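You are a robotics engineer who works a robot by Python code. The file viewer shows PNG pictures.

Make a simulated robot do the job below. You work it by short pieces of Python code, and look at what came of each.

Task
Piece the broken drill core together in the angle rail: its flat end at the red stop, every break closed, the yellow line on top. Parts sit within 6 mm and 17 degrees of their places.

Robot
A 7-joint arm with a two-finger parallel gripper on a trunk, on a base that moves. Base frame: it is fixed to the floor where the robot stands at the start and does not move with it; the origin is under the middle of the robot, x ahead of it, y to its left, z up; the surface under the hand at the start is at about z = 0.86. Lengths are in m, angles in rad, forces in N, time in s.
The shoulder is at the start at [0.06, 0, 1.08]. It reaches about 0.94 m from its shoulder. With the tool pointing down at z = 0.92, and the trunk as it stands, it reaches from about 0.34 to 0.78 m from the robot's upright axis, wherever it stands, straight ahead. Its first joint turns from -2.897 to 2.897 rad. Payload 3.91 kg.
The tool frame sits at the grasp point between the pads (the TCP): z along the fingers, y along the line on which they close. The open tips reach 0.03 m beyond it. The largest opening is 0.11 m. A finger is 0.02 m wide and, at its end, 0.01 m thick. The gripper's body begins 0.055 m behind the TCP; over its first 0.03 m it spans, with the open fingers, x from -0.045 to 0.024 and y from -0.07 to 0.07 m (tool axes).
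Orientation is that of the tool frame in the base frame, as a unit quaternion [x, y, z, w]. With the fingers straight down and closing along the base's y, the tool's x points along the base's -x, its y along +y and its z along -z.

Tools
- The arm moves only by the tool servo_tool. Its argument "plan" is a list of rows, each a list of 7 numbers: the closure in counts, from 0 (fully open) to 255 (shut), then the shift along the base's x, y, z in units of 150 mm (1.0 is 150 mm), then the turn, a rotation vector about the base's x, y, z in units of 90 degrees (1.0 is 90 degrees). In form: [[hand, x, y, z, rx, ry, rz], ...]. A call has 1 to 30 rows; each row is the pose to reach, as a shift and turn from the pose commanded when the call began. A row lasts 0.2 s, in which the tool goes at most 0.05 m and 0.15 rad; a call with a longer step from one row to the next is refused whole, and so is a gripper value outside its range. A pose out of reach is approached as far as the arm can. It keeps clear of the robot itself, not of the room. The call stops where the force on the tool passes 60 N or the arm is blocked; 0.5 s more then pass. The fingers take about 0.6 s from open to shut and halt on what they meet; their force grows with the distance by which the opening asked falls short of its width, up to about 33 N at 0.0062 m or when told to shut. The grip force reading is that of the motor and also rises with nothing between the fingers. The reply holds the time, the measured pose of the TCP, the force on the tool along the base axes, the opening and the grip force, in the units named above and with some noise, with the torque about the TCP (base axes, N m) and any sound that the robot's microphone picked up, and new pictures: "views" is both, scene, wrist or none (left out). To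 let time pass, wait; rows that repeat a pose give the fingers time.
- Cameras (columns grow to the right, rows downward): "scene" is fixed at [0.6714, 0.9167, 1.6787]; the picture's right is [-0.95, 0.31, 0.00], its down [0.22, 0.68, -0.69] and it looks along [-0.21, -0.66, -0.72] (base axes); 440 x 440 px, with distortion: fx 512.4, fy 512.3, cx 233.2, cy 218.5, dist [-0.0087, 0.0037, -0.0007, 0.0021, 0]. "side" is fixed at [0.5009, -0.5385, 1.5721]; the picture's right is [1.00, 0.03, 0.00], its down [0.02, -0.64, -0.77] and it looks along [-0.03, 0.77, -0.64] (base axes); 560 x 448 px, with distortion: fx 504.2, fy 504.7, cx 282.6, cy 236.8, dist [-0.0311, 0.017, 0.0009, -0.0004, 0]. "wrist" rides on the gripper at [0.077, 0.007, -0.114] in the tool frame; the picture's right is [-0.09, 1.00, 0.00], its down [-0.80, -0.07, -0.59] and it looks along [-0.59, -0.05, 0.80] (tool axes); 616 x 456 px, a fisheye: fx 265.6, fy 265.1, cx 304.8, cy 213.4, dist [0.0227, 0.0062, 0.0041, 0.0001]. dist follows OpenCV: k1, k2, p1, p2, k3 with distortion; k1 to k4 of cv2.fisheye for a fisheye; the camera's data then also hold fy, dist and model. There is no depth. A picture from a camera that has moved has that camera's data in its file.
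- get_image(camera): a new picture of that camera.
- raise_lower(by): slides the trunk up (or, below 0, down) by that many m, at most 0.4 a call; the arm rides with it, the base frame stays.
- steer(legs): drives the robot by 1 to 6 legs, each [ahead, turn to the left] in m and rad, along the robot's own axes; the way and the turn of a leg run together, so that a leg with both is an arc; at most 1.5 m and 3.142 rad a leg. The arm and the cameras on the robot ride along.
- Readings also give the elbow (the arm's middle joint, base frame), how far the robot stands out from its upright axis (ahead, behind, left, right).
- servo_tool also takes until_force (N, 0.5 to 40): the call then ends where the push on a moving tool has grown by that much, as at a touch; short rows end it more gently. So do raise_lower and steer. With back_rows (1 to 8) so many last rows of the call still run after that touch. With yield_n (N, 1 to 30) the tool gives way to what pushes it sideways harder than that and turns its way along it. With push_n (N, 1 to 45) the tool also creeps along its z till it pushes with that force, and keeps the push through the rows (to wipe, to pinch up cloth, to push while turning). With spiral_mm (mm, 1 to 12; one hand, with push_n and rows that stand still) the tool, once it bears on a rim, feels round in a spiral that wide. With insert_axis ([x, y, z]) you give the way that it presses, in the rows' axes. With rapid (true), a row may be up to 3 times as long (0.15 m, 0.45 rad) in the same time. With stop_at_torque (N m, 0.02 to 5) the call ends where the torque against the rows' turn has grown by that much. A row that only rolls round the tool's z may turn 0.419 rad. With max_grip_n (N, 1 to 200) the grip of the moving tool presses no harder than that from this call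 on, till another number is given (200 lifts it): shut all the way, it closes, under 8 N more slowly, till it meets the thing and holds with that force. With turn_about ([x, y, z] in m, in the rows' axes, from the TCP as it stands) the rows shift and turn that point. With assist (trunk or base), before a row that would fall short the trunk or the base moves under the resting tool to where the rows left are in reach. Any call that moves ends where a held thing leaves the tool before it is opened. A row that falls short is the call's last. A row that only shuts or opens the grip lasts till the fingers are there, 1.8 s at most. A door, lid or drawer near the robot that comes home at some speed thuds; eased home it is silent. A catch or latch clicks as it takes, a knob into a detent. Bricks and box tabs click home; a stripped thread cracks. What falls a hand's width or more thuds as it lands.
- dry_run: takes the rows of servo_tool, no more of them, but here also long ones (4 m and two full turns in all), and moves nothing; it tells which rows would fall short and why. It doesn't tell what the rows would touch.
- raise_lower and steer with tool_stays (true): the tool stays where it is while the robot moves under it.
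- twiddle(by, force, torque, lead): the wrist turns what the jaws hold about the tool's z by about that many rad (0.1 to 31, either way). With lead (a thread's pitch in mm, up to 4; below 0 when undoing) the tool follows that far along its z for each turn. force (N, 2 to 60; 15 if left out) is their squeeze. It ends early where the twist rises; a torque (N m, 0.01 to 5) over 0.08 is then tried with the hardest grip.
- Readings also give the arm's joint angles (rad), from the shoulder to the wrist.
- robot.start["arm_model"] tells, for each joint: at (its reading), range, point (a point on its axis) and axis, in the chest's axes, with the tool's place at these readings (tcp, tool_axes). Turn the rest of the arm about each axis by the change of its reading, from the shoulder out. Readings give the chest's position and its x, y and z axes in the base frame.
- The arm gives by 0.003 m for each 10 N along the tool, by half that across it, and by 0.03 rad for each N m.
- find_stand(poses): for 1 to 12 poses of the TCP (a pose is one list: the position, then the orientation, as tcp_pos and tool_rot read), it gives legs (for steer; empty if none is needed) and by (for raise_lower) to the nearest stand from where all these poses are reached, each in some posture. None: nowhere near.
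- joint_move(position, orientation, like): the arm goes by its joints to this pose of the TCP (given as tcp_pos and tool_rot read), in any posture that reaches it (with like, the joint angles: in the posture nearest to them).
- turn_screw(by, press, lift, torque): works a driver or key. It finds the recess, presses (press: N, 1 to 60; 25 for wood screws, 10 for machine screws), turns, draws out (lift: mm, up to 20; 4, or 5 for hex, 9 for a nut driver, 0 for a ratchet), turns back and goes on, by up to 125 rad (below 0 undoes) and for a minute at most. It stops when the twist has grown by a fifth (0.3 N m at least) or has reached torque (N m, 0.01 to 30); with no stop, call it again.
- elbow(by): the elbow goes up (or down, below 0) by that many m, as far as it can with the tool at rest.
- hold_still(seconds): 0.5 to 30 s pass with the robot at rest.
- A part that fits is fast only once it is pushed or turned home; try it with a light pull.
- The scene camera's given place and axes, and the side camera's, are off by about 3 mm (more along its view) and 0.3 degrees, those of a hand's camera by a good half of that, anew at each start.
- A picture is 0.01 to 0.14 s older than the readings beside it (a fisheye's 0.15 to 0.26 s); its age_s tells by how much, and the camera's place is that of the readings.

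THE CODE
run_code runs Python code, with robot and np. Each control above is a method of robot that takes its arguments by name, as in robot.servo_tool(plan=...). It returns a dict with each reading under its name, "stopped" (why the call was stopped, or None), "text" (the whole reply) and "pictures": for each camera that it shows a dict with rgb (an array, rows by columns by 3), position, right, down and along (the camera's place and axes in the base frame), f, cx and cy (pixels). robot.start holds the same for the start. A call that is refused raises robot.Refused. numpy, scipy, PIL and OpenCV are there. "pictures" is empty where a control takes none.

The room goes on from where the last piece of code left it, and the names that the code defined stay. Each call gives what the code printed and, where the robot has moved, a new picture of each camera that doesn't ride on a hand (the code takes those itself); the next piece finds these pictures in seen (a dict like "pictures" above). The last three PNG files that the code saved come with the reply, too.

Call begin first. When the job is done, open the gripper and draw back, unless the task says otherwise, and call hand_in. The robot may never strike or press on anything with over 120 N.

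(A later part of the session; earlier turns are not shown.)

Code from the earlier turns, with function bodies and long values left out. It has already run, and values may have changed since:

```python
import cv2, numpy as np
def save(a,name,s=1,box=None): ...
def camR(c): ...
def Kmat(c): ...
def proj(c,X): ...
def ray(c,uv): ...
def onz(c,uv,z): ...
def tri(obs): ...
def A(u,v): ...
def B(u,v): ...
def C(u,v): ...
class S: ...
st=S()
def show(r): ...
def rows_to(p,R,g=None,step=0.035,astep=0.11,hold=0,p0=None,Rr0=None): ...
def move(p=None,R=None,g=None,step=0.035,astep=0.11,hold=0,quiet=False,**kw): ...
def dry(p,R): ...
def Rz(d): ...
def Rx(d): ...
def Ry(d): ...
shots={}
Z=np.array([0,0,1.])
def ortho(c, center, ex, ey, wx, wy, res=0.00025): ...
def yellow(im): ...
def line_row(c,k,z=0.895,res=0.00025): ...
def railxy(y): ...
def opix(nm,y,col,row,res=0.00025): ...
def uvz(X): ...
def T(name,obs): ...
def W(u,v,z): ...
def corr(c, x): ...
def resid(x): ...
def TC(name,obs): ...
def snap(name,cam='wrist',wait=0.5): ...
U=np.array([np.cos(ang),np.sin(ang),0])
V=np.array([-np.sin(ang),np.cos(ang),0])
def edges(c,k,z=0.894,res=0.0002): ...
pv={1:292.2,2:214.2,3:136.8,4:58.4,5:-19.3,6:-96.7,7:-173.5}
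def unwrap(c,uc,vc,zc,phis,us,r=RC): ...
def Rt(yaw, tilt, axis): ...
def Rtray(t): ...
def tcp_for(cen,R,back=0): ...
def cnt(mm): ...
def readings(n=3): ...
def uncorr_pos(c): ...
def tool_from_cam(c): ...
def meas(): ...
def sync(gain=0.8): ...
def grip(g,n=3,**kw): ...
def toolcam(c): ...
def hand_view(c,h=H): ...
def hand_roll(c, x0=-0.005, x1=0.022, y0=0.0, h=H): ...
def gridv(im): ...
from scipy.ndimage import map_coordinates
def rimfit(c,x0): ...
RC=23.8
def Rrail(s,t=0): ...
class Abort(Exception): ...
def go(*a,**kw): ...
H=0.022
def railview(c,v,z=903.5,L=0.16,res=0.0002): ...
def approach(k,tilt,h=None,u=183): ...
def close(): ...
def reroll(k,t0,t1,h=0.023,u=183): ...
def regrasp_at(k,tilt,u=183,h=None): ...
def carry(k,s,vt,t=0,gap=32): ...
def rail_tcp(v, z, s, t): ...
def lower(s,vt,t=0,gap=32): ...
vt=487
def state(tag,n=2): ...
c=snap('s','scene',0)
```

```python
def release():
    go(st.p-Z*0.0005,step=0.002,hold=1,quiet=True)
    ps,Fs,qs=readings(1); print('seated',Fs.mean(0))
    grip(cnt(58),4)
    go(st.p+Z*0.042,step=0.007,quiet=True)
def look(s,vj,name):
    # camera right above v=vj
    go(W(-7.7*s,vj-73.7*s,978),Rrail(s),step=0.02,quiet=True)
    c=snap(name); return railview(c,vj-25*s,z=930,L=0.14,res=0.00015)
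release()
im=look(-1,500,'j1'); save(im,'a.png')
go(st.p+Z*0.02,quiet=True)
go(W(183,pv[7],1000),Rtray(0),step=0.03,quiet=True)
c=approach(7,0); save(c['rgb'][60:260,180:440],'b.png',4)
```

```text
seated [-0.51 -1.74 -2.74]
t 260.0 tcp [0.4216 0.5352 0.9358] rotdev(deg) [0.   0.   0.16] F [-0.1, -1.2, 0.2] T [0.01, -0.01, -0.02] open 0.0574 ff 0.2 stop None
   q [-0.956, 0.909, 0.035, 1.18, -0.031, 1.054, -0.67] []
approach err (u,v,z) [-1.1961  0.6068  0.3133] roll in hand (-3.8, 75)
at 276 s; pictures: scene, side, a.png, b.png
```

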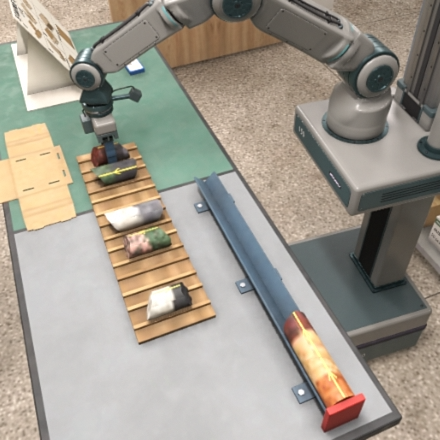

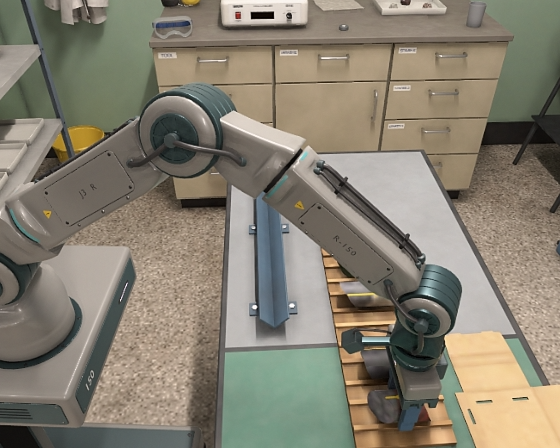

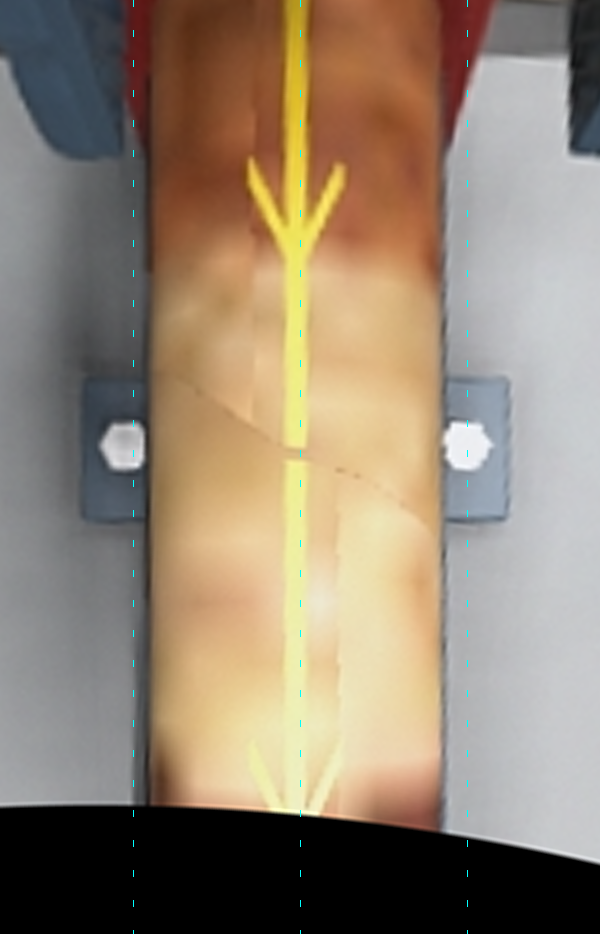

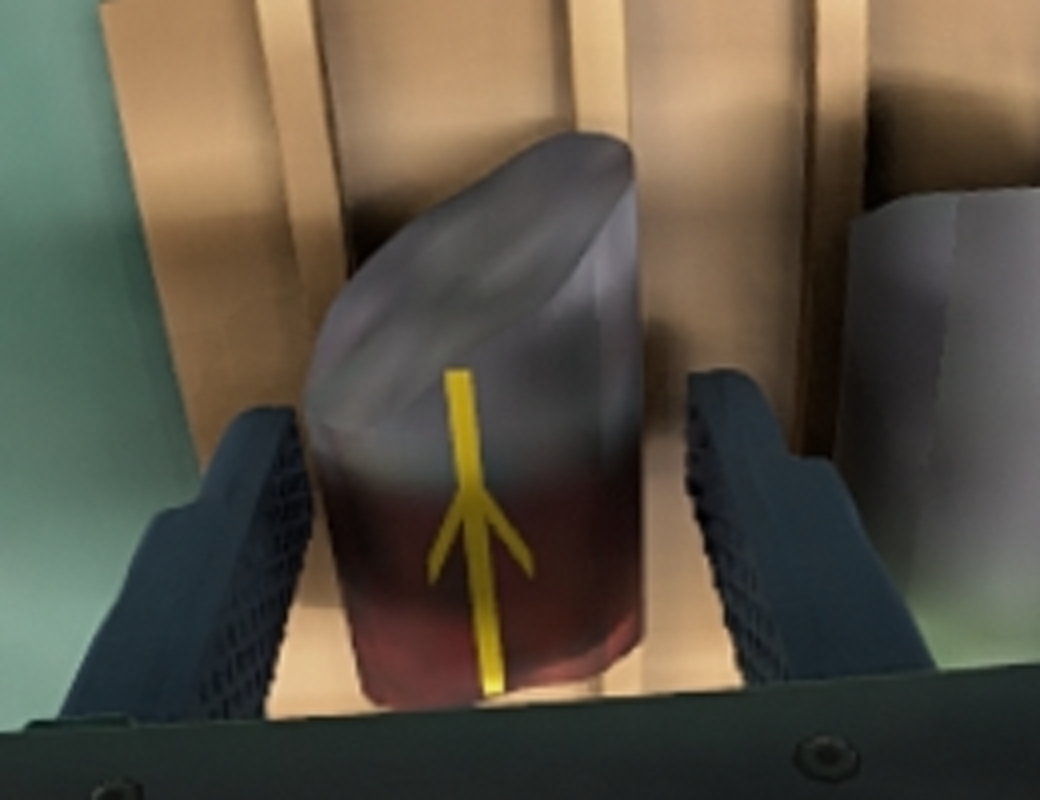

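```python
def line_ends(c,h=None,roll=0):
    h=H if h is None else h
    xs=np.arange(-0.04,0.07,0.0002); ph=np.radians(roll)
    def samp(dphi):
        X=np.stack([xs,np.full_like(xs,RC/1000*np.sin(ph+dphi)),np.full_like(xs,h-RC/1000*np.cos(ph+dphi))],1)
        uv=proj(toolcam(c),X); return np.stack([map_coordinates(c['rgb'][...,i].astype(float),uv.T[::-1],order=1) for i in range(3)],1)
    def yl(f): return (np.minimum(f[:,0],f[:,1]*1.1)-f[:,2])/(f.max(1)+30)*255
    y=yl(samp(0))-0.5*(yl(samp(0.15))+yl(samp(-0.15))); m=y>0.45*np.median(y[(xs>-0.005)&(xs<0.015)])
    m=np.convolve(m,np.ones(3),'same')>=2
    i=np.where(m)[0]; return round(xs[i.min()]*1000,1),round(xs[i.max()]*1000,1)
go(st.p-V*0.0013,step=0.002,quiet=True)
close(); go(st.p+Z*0.005,step=0.002,quiet=True)
ps,Fs,qs=readings(2); c=snap('h7'); rl=hand_roll(c,h=H); print(Fs.mean(0),st.T,rl,line_ends(c,roll=rl[0]),'piece 2:',line_ends(shots['h2']))
save(gridv(hand_view(c,H)),'a.png')
```

```text
t 278.0 tcp [ 0.6655 -0.1072  0.915 ] rotdev(deg) [ 0.01 -0.23  0.37] F [-0.2, -0.8, 0.8] T [0.01, -0.01, 0.0] open 0.0475 ff 19.7 stop None
   q [-0.021, 0.878, -0.332, 1.361, 0.314, 0.949, -0.476] []
[ 0.135 -0.03  -3.295] [0.   0.   0.01] (0.9, 73) (np.float64(-22.8), np.float64(26.6)) piece 2: (np.float64(-26.2), np.float64(52.6))
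at 281 s; pictures: scene, side, a.png
```

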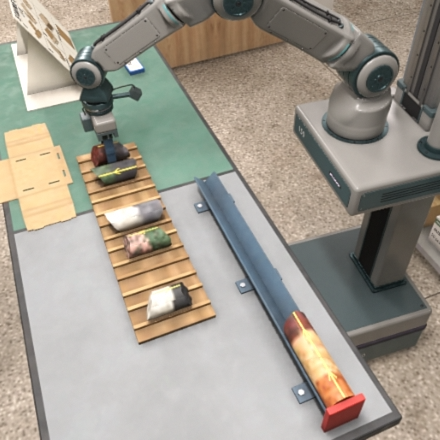

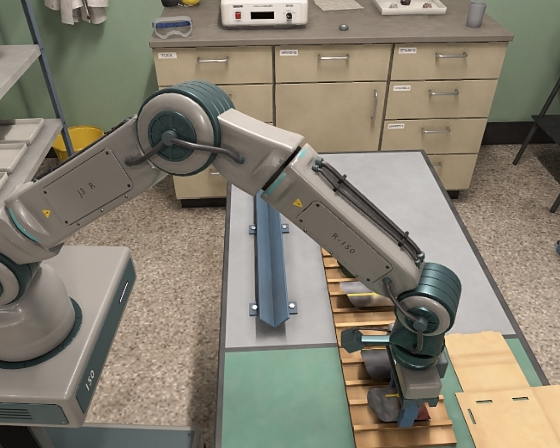

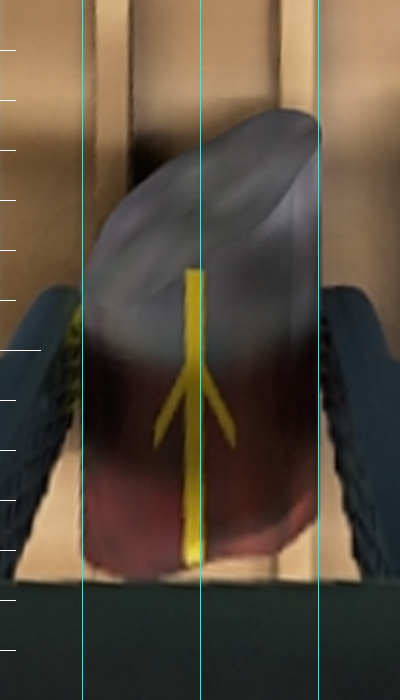

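```python
vt=410.1; t=0.8
carry(7,-1,vt,t)
c=lower(-1,vt,t); save(c['rgb'][20:260,160:460],'a.png',4)
```

```text
up (0.9, 73) [-0.04, 0.02, -3.23]
over rail (0.9, 79) [0.29, 0.0, -2.58] [-0.798, 0.651, 0.075, 1.536, -0.045, 0.969, -0.778]
sync (array([-1.5907,  0.8092, -0.7397]), array([-0.1403,  0.0379,  0.0024]))
t 299.4 tcp [0.4341 0.4255 0.9364] rotdev(deg) [0. 0. 0.] F [-1.6, -0.5, -2.4] T [0.06, 0.03, 0.04] open 0.0475 ff 20.7 stop stopped in row 7: the force on the tool changed by as much as was asked; the commanded pose now lies on the row's line, as far along as the tool got
   q [-0.796, 0.717, 0.077, 1.564, -0.054, 0.874, -0.775] []
touch [  0.8502 378.5073 936.1779] F uvz -0.5388968426481926 -0.23672809926962457 -2.3 [0.015 0.    0.04 ]
at 301 s; pictures: scene, side, a.png
```

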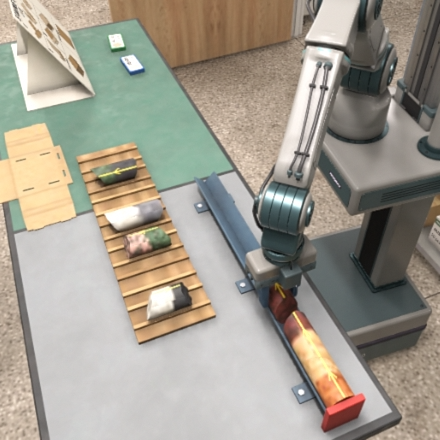

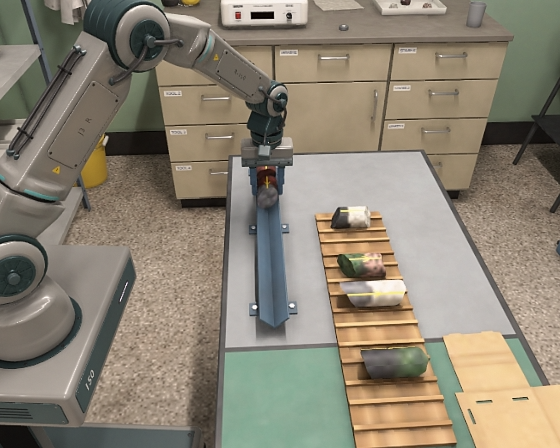

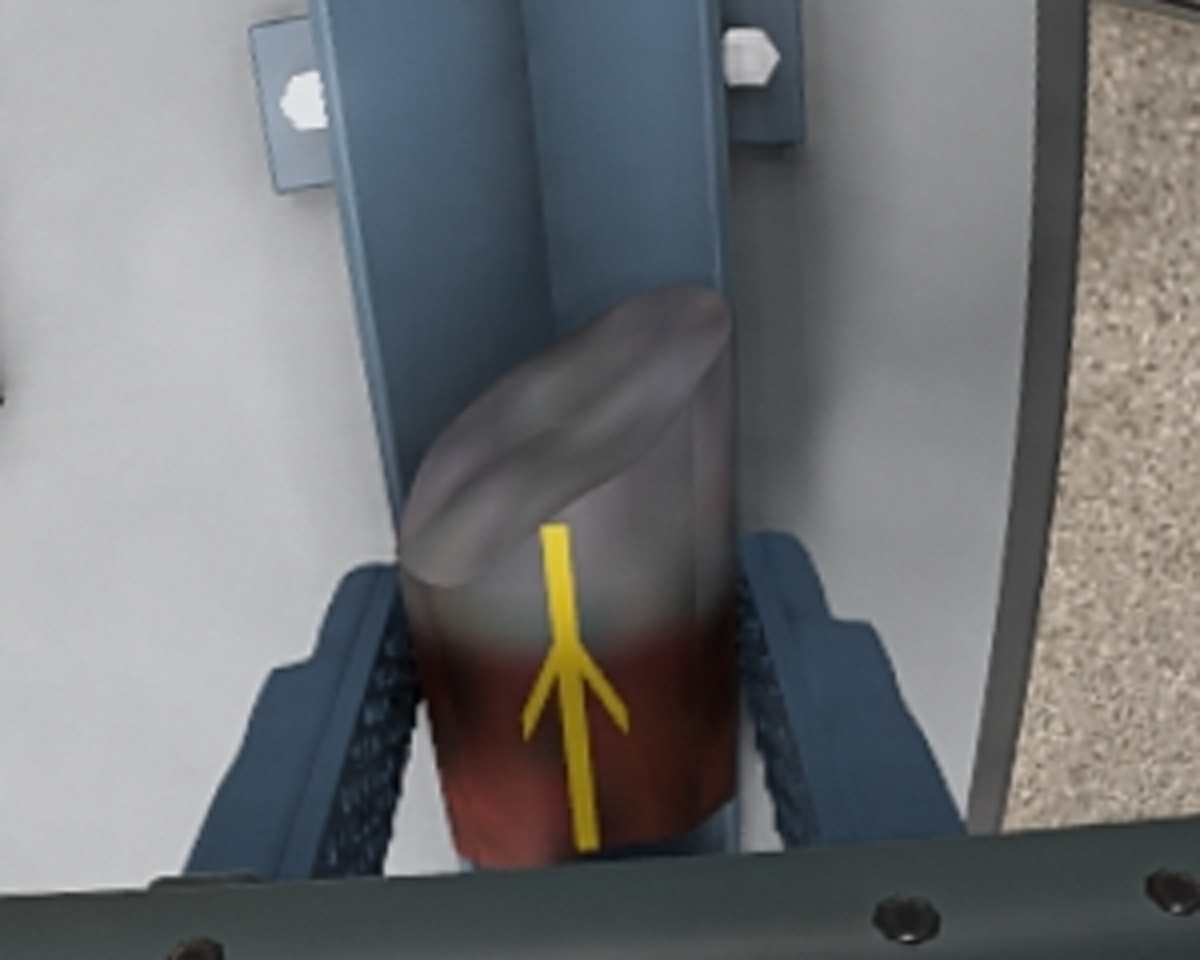

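```python
def slide(vt,du=0.0,dz=0.0004):
    go(st.p+U*du+Z*dz,step=0.002,quiet=True)
    for i in range(4):
        d=(vt-6-uvz(st.p)[1])/1000
        if d<0.001: break
        r=move(st.p+V*d,step=0.002,until_force=6,quiet=True)
        p,F,c=state('near')
        if not r['stopped']: break
        if abs(F[1])>3: raise Abort('blocked')
    d=(vt+4-p[1])/1000
    r=move(st.p+V*d,step=0.001,until_force=6,quiet=True)
    p,F,c=state('contact'); return p,F,c
p,F,c=slide(vt,-0.0005)
save(c['rgb'][60:260,180:440],'b.png',4)
c=snap('s','scene',0); save(c['rgb'],'a.png',6,(240,260,380,440))
```

```text
near [  1.4 404.  936.7] F [ 0.2  0.3 -2.6] T [ 0.03 -0.01  0.  ] roll (0.9, 80)
t 308.7 tcp [0.4303 0.4564 0.9363] rotdev(deg) [0. 0. 0.] F [0.9, -2.7, -1.7] T [0.04, -0.01, 0.03] open 0.0475 ff 20.0 stop stopped in row 11: the force on the tool changed by as much as was asked; the commanded pose now lies on the row's line, as far along as the tool got
   q [-0.834, 0.766, 0.082, 1.468, -0.061, 0.918, -0.737] []
contact [  0.3 409.3 936.6] F [ 0.6 -2.3 -2.8] T [ 0.03 -0.04  0.05] roll (0.9, 79)
at 310 s; pictures: scene, side, b.png, a.png
```

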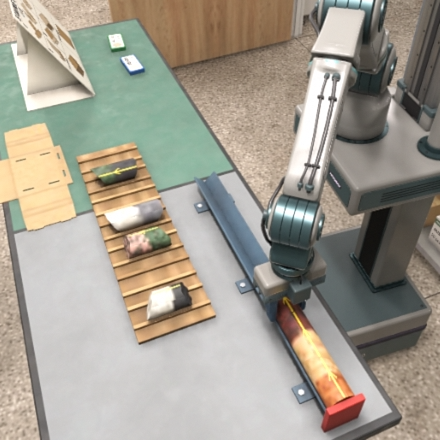

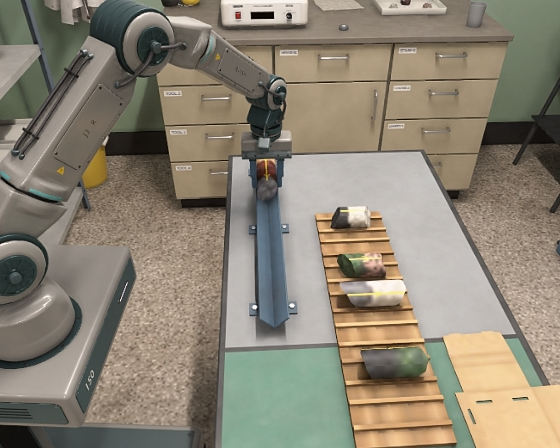

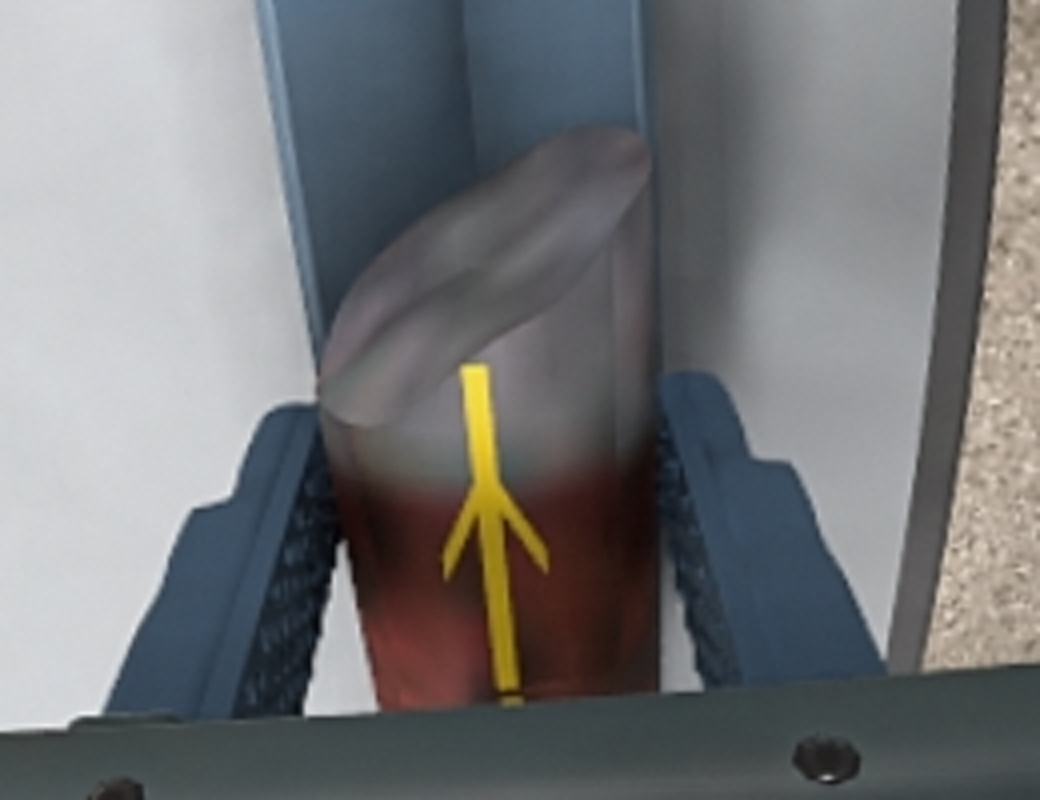

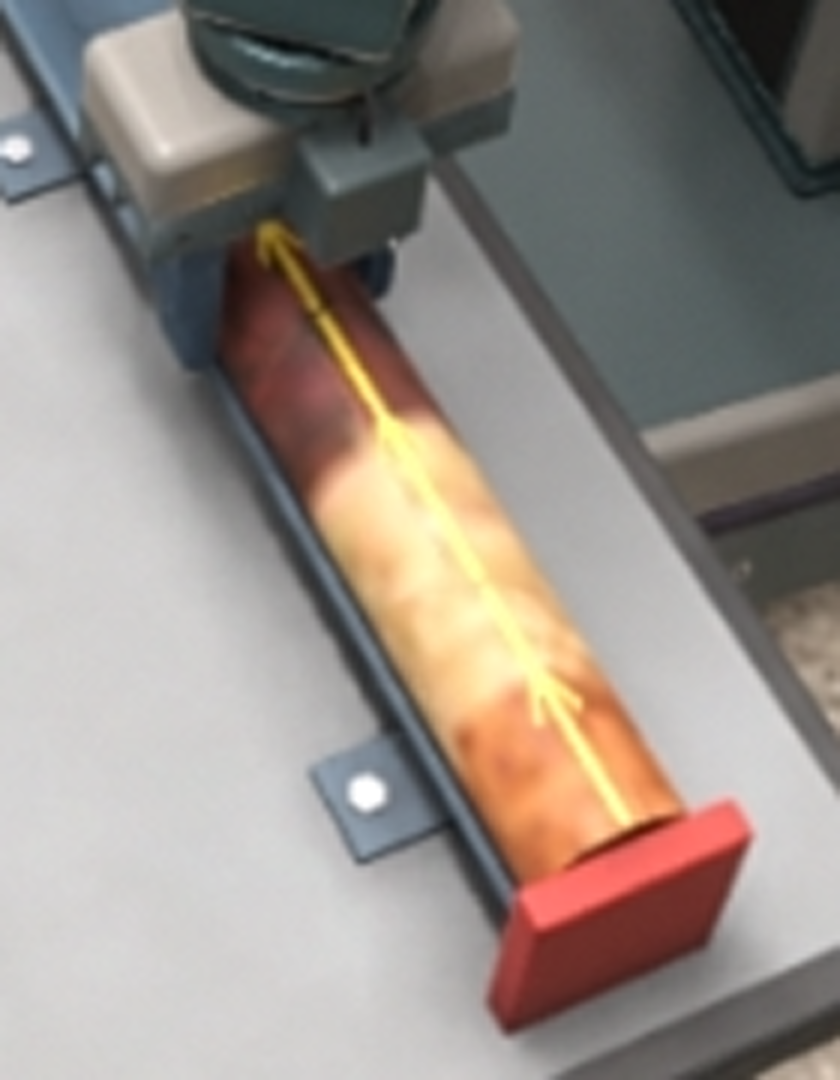

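```python
release()
im=look(-1,405,'j2'); save(im,'a.png')
go(st.p+Z*0.02,quiet=True)
go(W(183,pv[4],1000),Rtray(0),step=0.03,quiet=True)
c=approach(4,-15,h=0.023,u=184.5); save(c['rgb'][40:260,180:440],'b.png',4)
```

```text
seated [ 1.82 -2.08 -2.37]
t 312.4 tcp [0.4298 0.457  0.936 ] rotdev(deg) [ 0.08 -0.08 -0.08] F [0.4, -0.4, -0.4] T [0.0, -0.01, 0.01] open 0.0574 ff 0.1 stop None
   q [-0.834, 0.766, 0.082, 1.47, -0.061, 0.916, -0.735] []
approach err (u,v,z) [-0.9363  0.7974  0.5456] roll in hand (-31.2, 73)
at 326 s; pictures: scene, side, a.png, b.png
```

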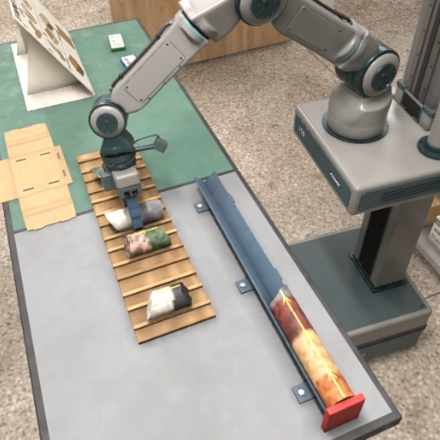

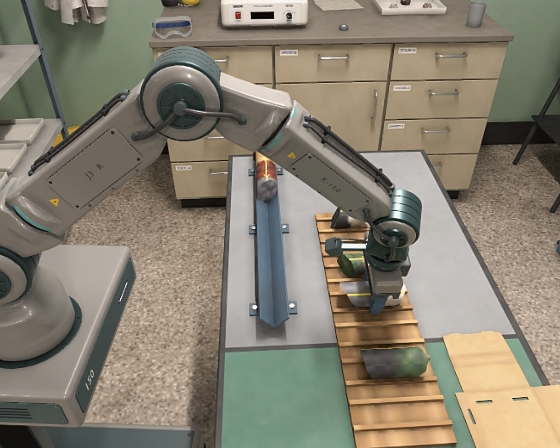

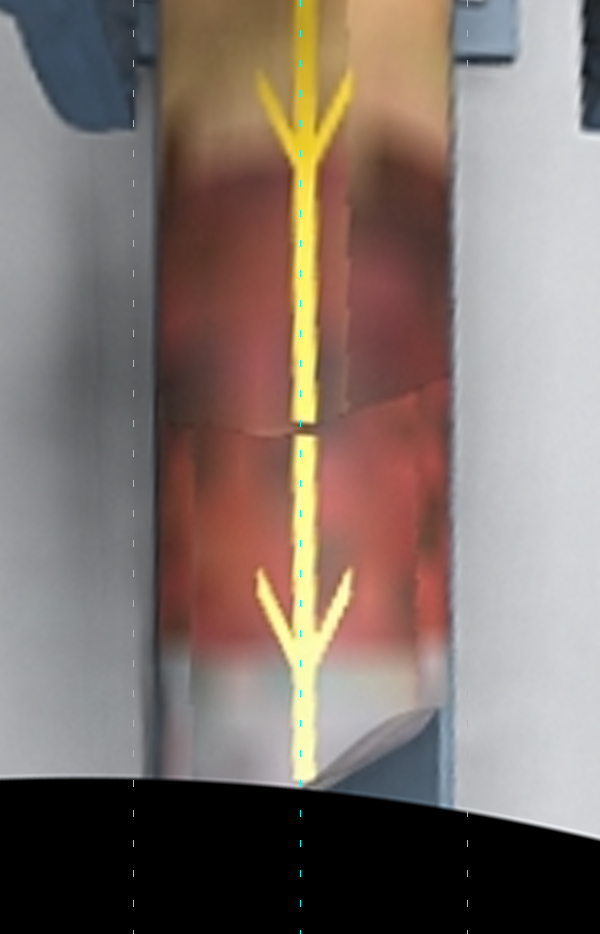

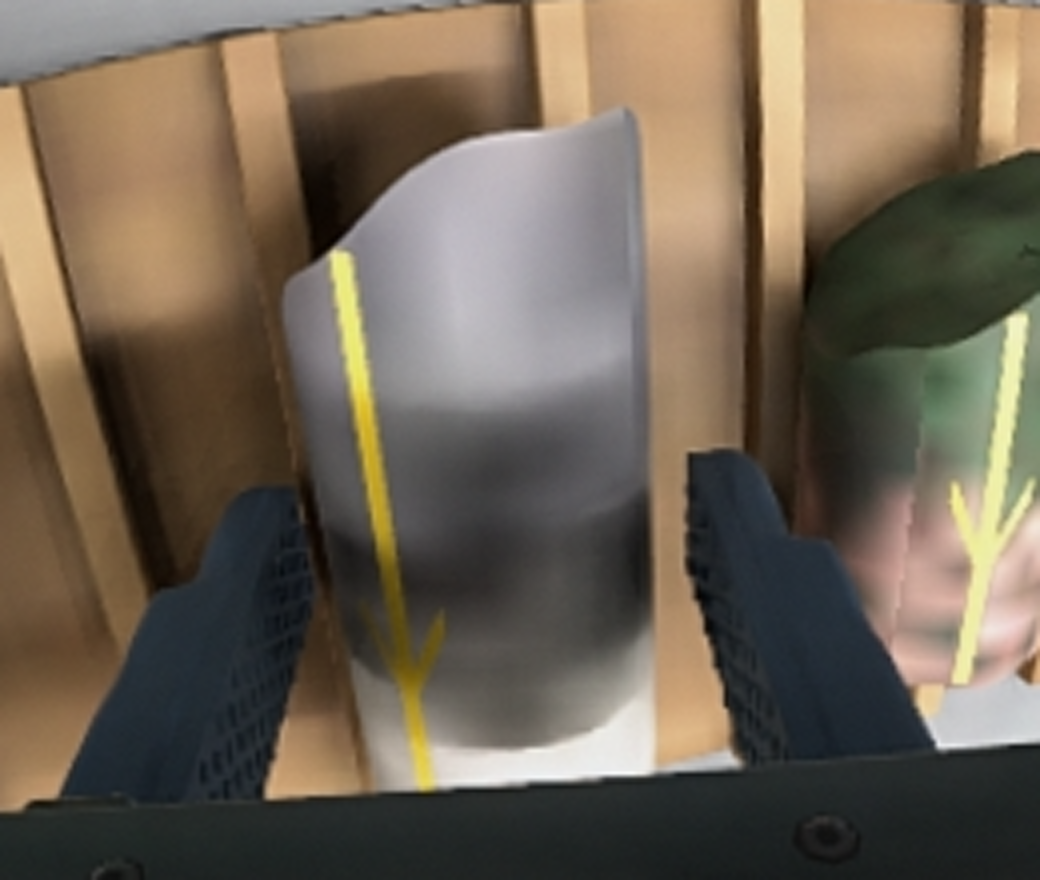

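```python
reroll(4,-15,15.2,u=184.5)
regrasp_at(4,-15,u=184.5)
close(); c=snap('a'); print(hand_roll(c,h=H))
go(st.p+Z*0.005,step=0.002,quiet=True)
ps,Fs,qs=readings(2); c=snap('h4'); rl=hand_roll(c,h=H); print(Fs.mean(0),st.T,rl,line_ends(c,roll=rl[0]))
save(gridv(hand_view(c,H)),'a.png')
```

```text
t 328.7 tcp [0.6452 0.119  0.9147] rotdev(deg) [ 0.08 -0.    0.07] F [0.1, 1.8, -0.5] T [0.04, -0.01, 0.01] open 0.0474 ff 19.9 stop None
   q [-0.202, 0.824, -0.145, 1.456, 0.471, 0.92, -0.286] []
lifted [ 0.49  0.2  -4.43] (-29.3, 75)
t 335.8 tcp [0.6456 0.1301 0.9149] rotdev(deg) [0. 0. 0.] F [-0.6, -0.1, -2.1] T [0.01, -0.07, 0.01] open 0.0474 ff 20.4 stop stopped in row 8: the force on the tool changed by as much as was asked; the commanded pose now lies on the row's line, as far along as the tool got
   q [-0.574, 0.902, -0.449, 1.382, 0.108, 0.963, 0.122] []
down [ 0.4609  0.2727 -0.4954] [-0.46  0.16 -2.21]
t 337.5 tcp [0.6457 0.1291 0.9146] rotdev(deg) [0. 0. 0.] F [0.5, 0.1, -0.2] T [-0.01, -0.02, 0.02] open 0.0573 ff 0.0 stop None
   q [-0.574, 0.902, -0.449, 1.384, 0.106, 0.962, 0.12] []
err (u,v,z) [-0.8483 -1.3027 -0.4178] roll in hand (2.6, 85)
t 344.6 tcp [0.6451 0.117  0.9137] rotdev(deg) [ 0.32 -0.32 -0.09] F [1.0, 2.0, 0.4] T [0.07, 0.02, -0.03] open 0.0473 ff 20.3 stop None
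   q [-0.18, 0.82, -0.115, 1.463, 0.452, 0.906, -0.278] []
(1.1, 88)
[ 0.075 -0.115 -4.27 ] [-0.03  -0.005  0.02 ] (1.1, 88) (np.float64(-26.4), np.float64(38.2))
at 348 s; pictures: scene, side, a.png
```

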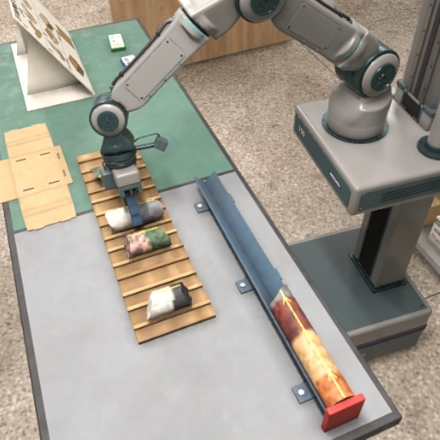

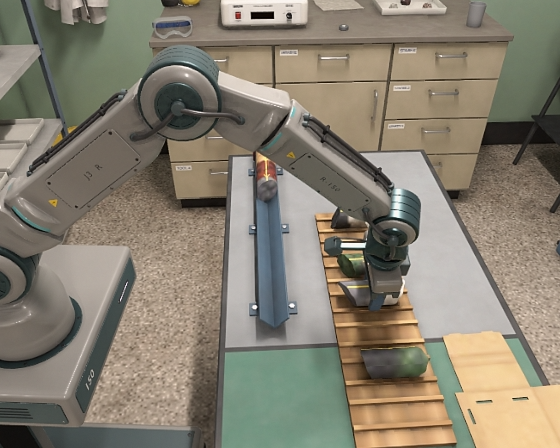

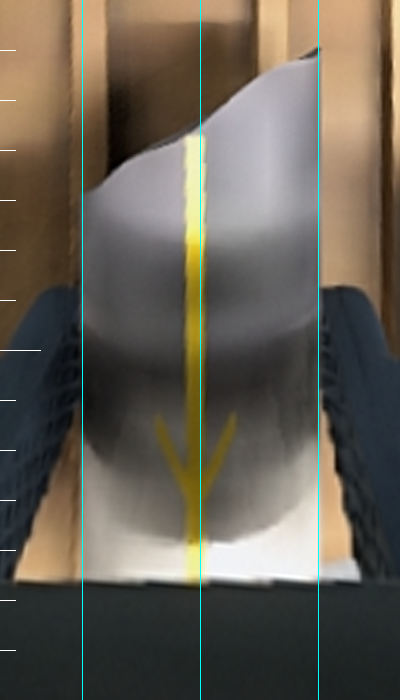

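```python
vt=333.1; t=-1.0
carry(4,1,vt,t)
c=lower(1,vt,t); save(c['rgb'][0:260,160:460],'a.png',4)
```

```text
up (1.1, 89) [0.0, 0.03, -4.0]
over rail (1.1, 92) [0.13, 0.18, -4.32] [-1.21, 0.613, -0.635, 1.759, 0.438, 0.902, 1.861]
sync (array([-0.7624, -0.8968,  0.7079]), array([-0.0285,  0.0628,  0.4364]))
t 363.9 tcp [0.4389 0.3494 0.9358] rotdev(deg) [0. 0. 0.] F [0.4, 0.3, -4.8] T [-0.01, -0.03, 0.03] open 0.0473 ff 19.5 stop stopped in row 6: the force on the tool changed by as much as was asked; the commanded pose now lies on the row's line, as far along as the tool got
   q [-1.199, 0.686, -0.611, 1.791, 0.501, 0.808, 1.827] []
touch [ -0.8667 301.3207 935.5548] F uvz -0.8558445380974891 0.19404928912185082 -3.37 [0.025 0.045 0.015]
at 365 s; pictures: scene, side, a.png
```

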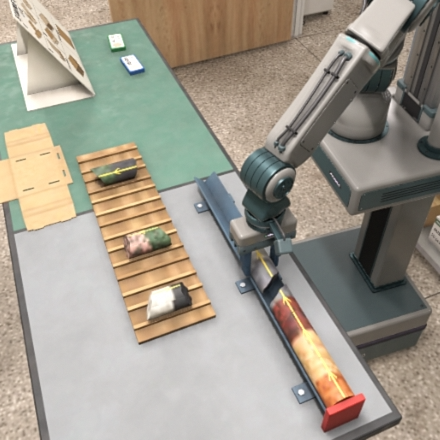

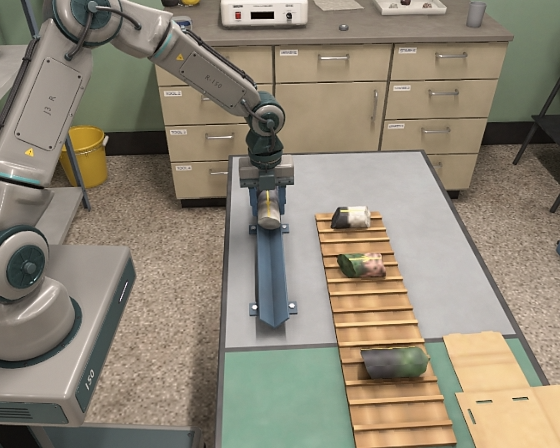

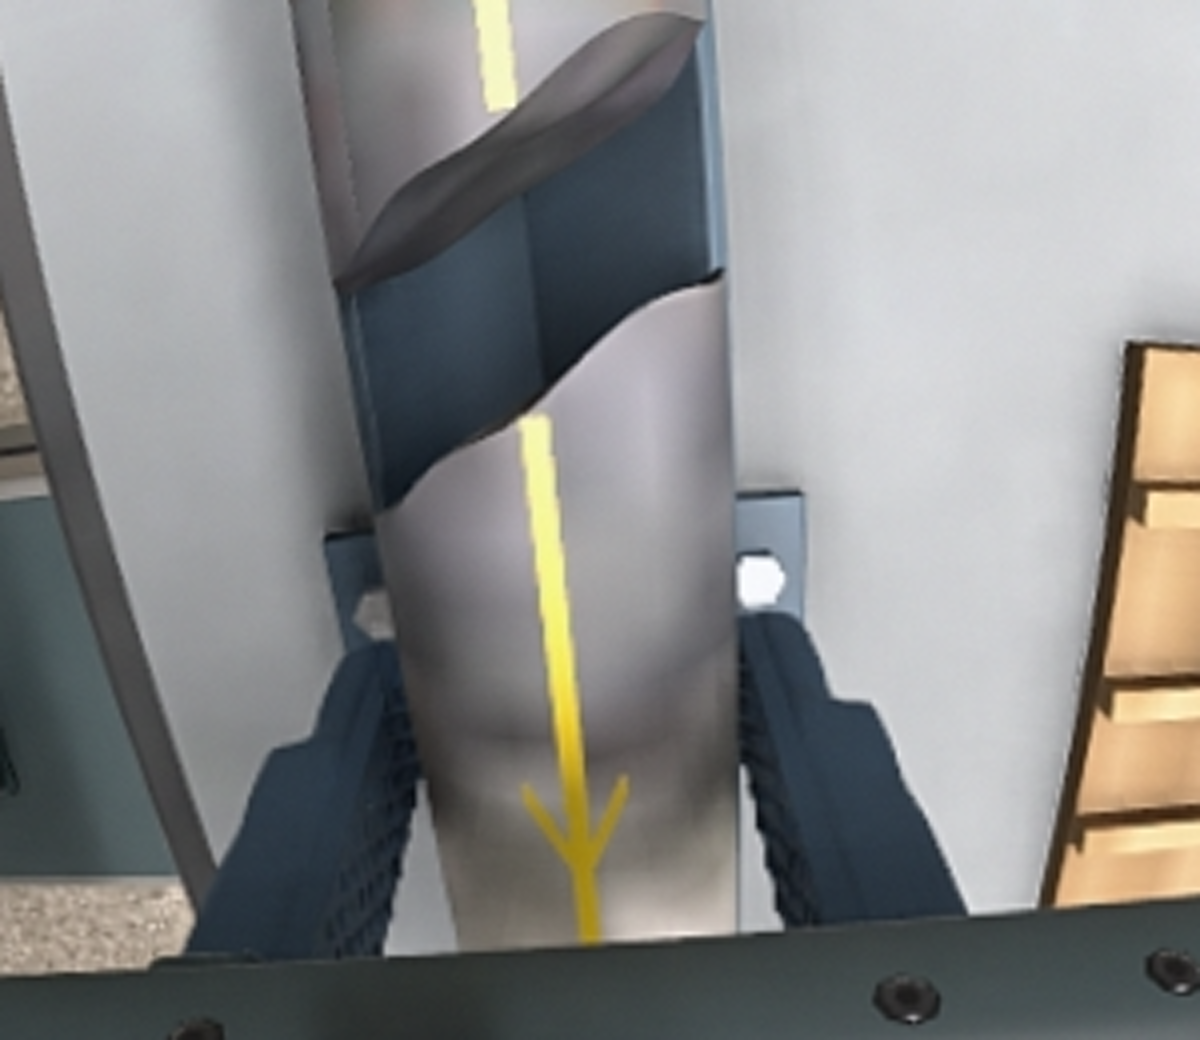

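```python
p,F,c=slide(vt,-0.0003)
save(c['rgb'][0:260,160:460],'a.png',4)
```

```text
near [ -1.6 327.2 936.2] F [ 0.  -0.2 -4.4] T [0. 0. 0.] roll (1.1, 94)
t 372.9 tcp [0.4362 0.3808 0.9356] rotdev(deg) [0. 0. 0.] F [0.9, -1.4, -4.5] T [0.02, 0.01, -0.04] open 0.0473 ff 20.3 stop stopped in row 10: the force on the tool changed by as much as was asked; the commanded pose now lies on the row's line, as far along as the tool got
   q [-1.227, 0.724, -0.604, 1.714, 0.501, 0.848, 1.89] []
contact [ -0.2 332.8 936.9] F [ 1.6 -2.2 -3. ] T [-0.01  0.02 -0.06] roll (1.1, 94)
at 374 s; pictures: scene, side, a.png
```

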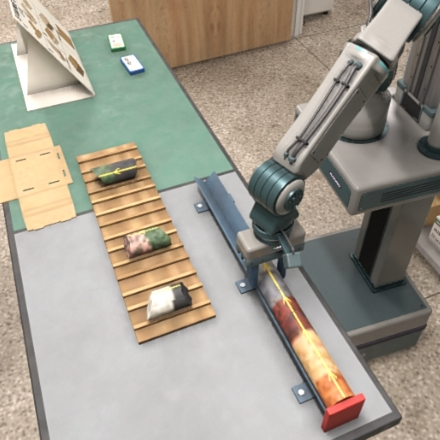

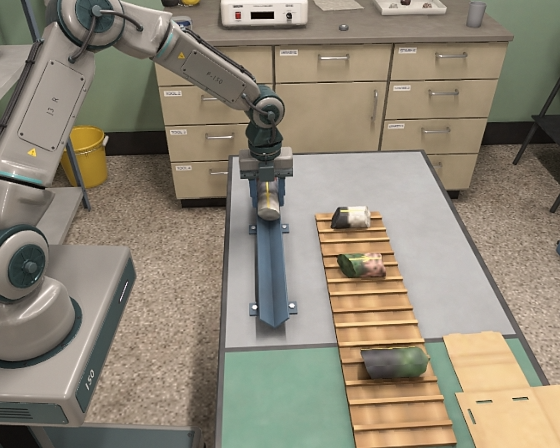

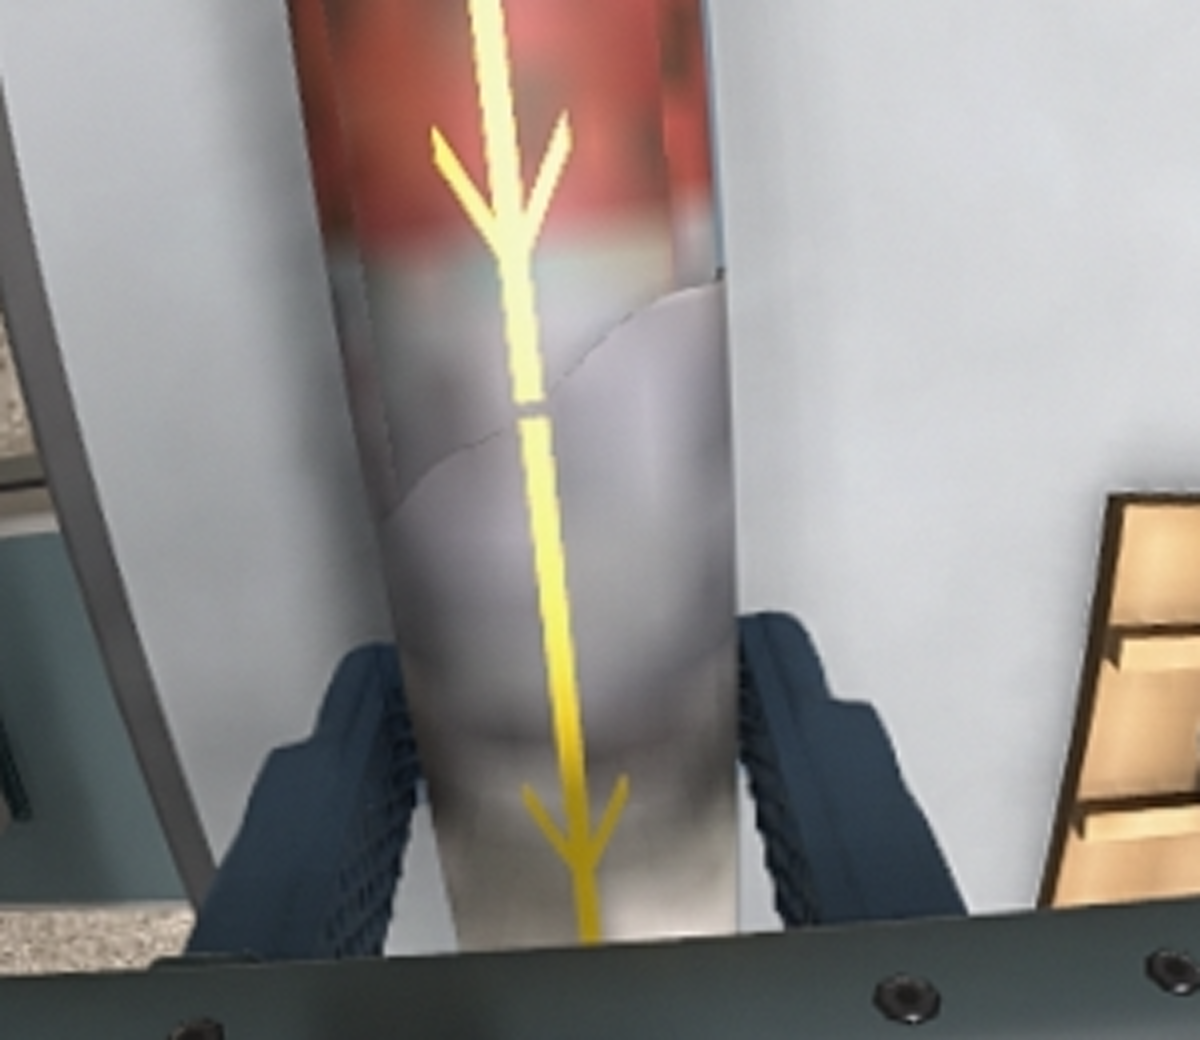

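```python
release()
im=look(1,360,'j3'); save(im,'a.png')
go(st.p+Z*0.02,quiet=True)
go(W(183,pv[1],1000),Rtray(0),step=0.03,quiet=True)
c=approach(1,-14.5,u=182); save(c['rgb'][40:260,180:440],'b.png',4)
```

```text
seated [ 1.81 -1.66 -2.54]
t 376.9 tcp [0.4363 0.3804 0.9366] rotdev(deg) [0. 0. 0.] F [0.2, -0.1, -0.3] T [-0.02, -0.01, -0.02] open 0.0575 ff 0.0 stop None
   q [-1.227, 0.724, -0.604, 1.716, 0.503, 0.845, 1.89] []
approach err (u,v,z) [-0.5602  0.252   0.3653] roll in hand (1.0, 82)
at 390 s; pictures: scene, side, a.png, b.png
```

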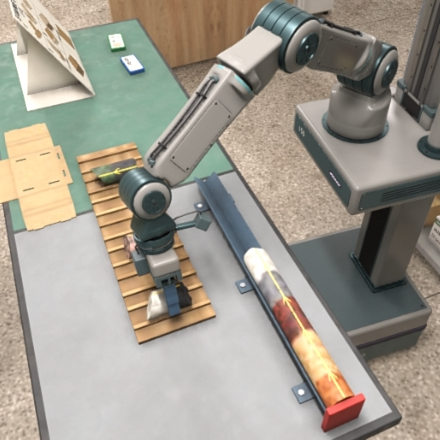

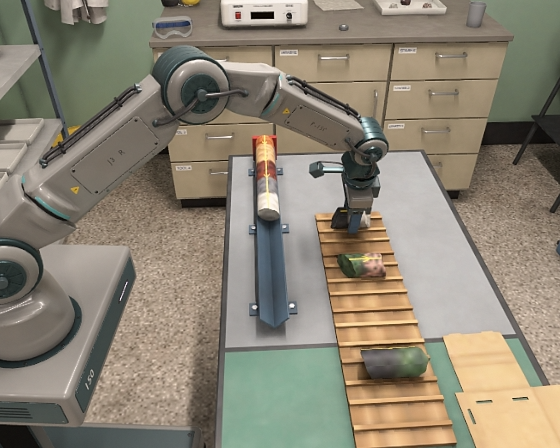

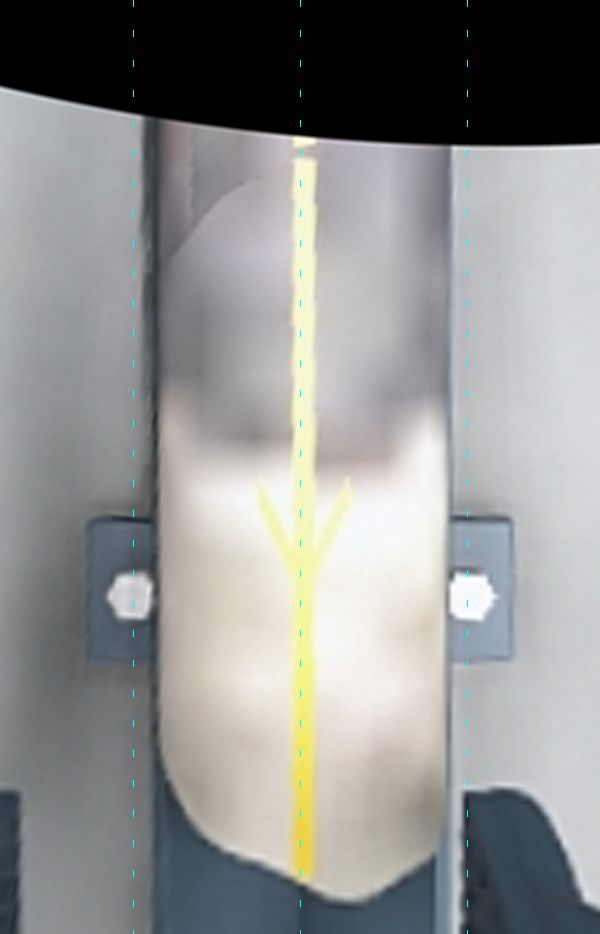

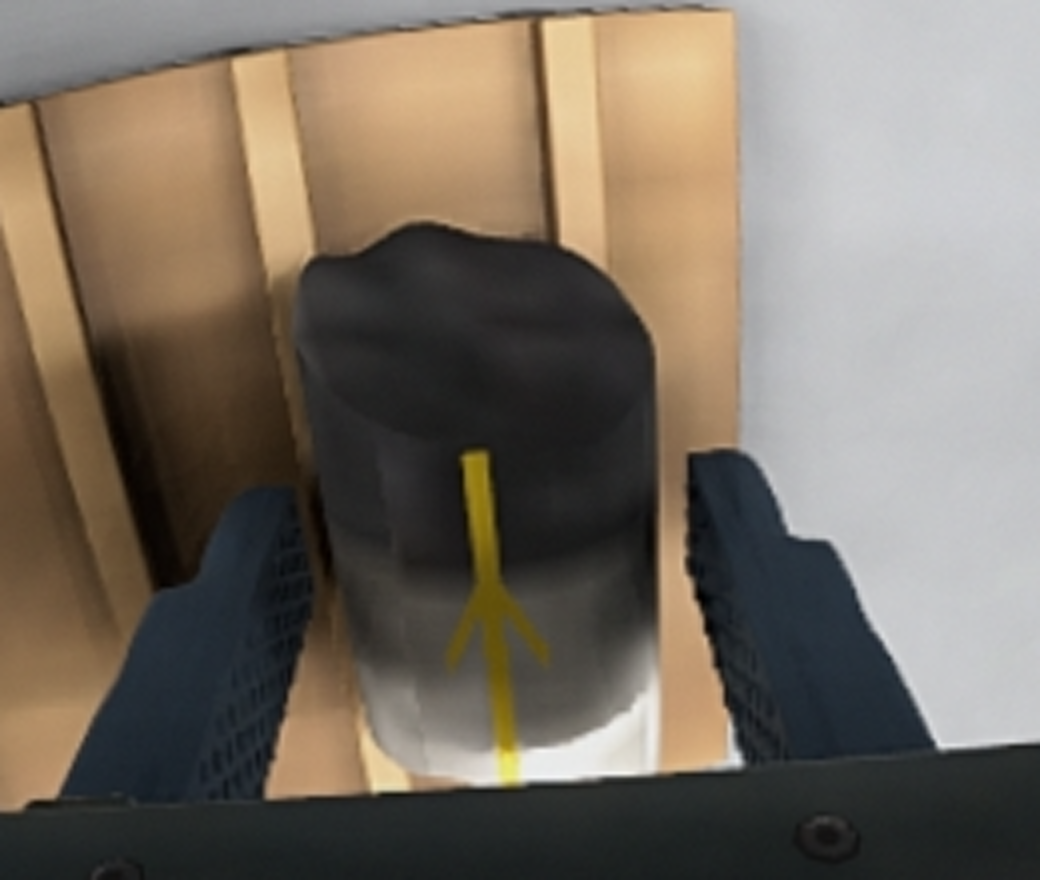

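```python
close(); go(st.p+Z*0.005,step=0.002,quiet=True)
ps,Fs,qs=readings(2); c=snap('h1'); rl=hand_roll(c,h=H); le=line_ends(c,roll=rl[0]); print(Fs.mean(0),st.T,rl,le)
assert abs(rl[0])<3 and 22<le[1]<30
vt=277.3-(54.3-le[1]-0.8); t=rl[0]; print(vt)
carry(1,-1,vt,t)
c=lower(-1,vt,t); save(c['rgb'][20:260,160:460],'a.png',4)
```

```text
t 392.4 tcp [0.6221 0.3516 0.9142] rotdev(deg) [-0.13  0.14 -0.03] F [-0.3, 0.1, 0.4] T [-0.01, -0.02, 0.04] open 0.0474 ff 19.4 stop None
   q [-0.555, 0.942, -0.124, 1.215, 0.419, 0.934, 0.154] []
[-0.16   0.02  -3.385] [-0.03  -0.01   0.005] (0.2, 84) (np.float64(-26.4), np.float64(26.0))
249.8
up (0.2, 83) [0.05, -0.05, -3.29]
over rail (0.2, 91) [-0.11, 0.11, -3.11] [-0.539, 0.438, 0.08, 1.922, -0.052, 0.784, -1.014]
sync (array([-0.4618, -0.3628,  0.5683]), array([-0.12  , -0.239 ,  0.0059]))
t 411.1 tcp [0.4473 0.2652 0.9366] rotdev(deg) [0. 0. 0.] F [-0.3, -0.4, -3.2] T [-0.09, 0.0, -0.03] open 0.0474 ff 19.8 stop stopped in row 6: the force on the tool changed by as much as was asked; the commanded pose now lies on the row's line, as far along as the tool got
   q [-0.534, 0.522, 0.082, 1.943, -0.059, 0.684, -1.011] []
touch [ -0.0782 217.4751 936.5588] F uvz -0.6359306717615417 -0.41861937450733716 -2.49 [-0.04  0.02 -0.01]
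at 413 s; pictures: scene, side, a.png
```

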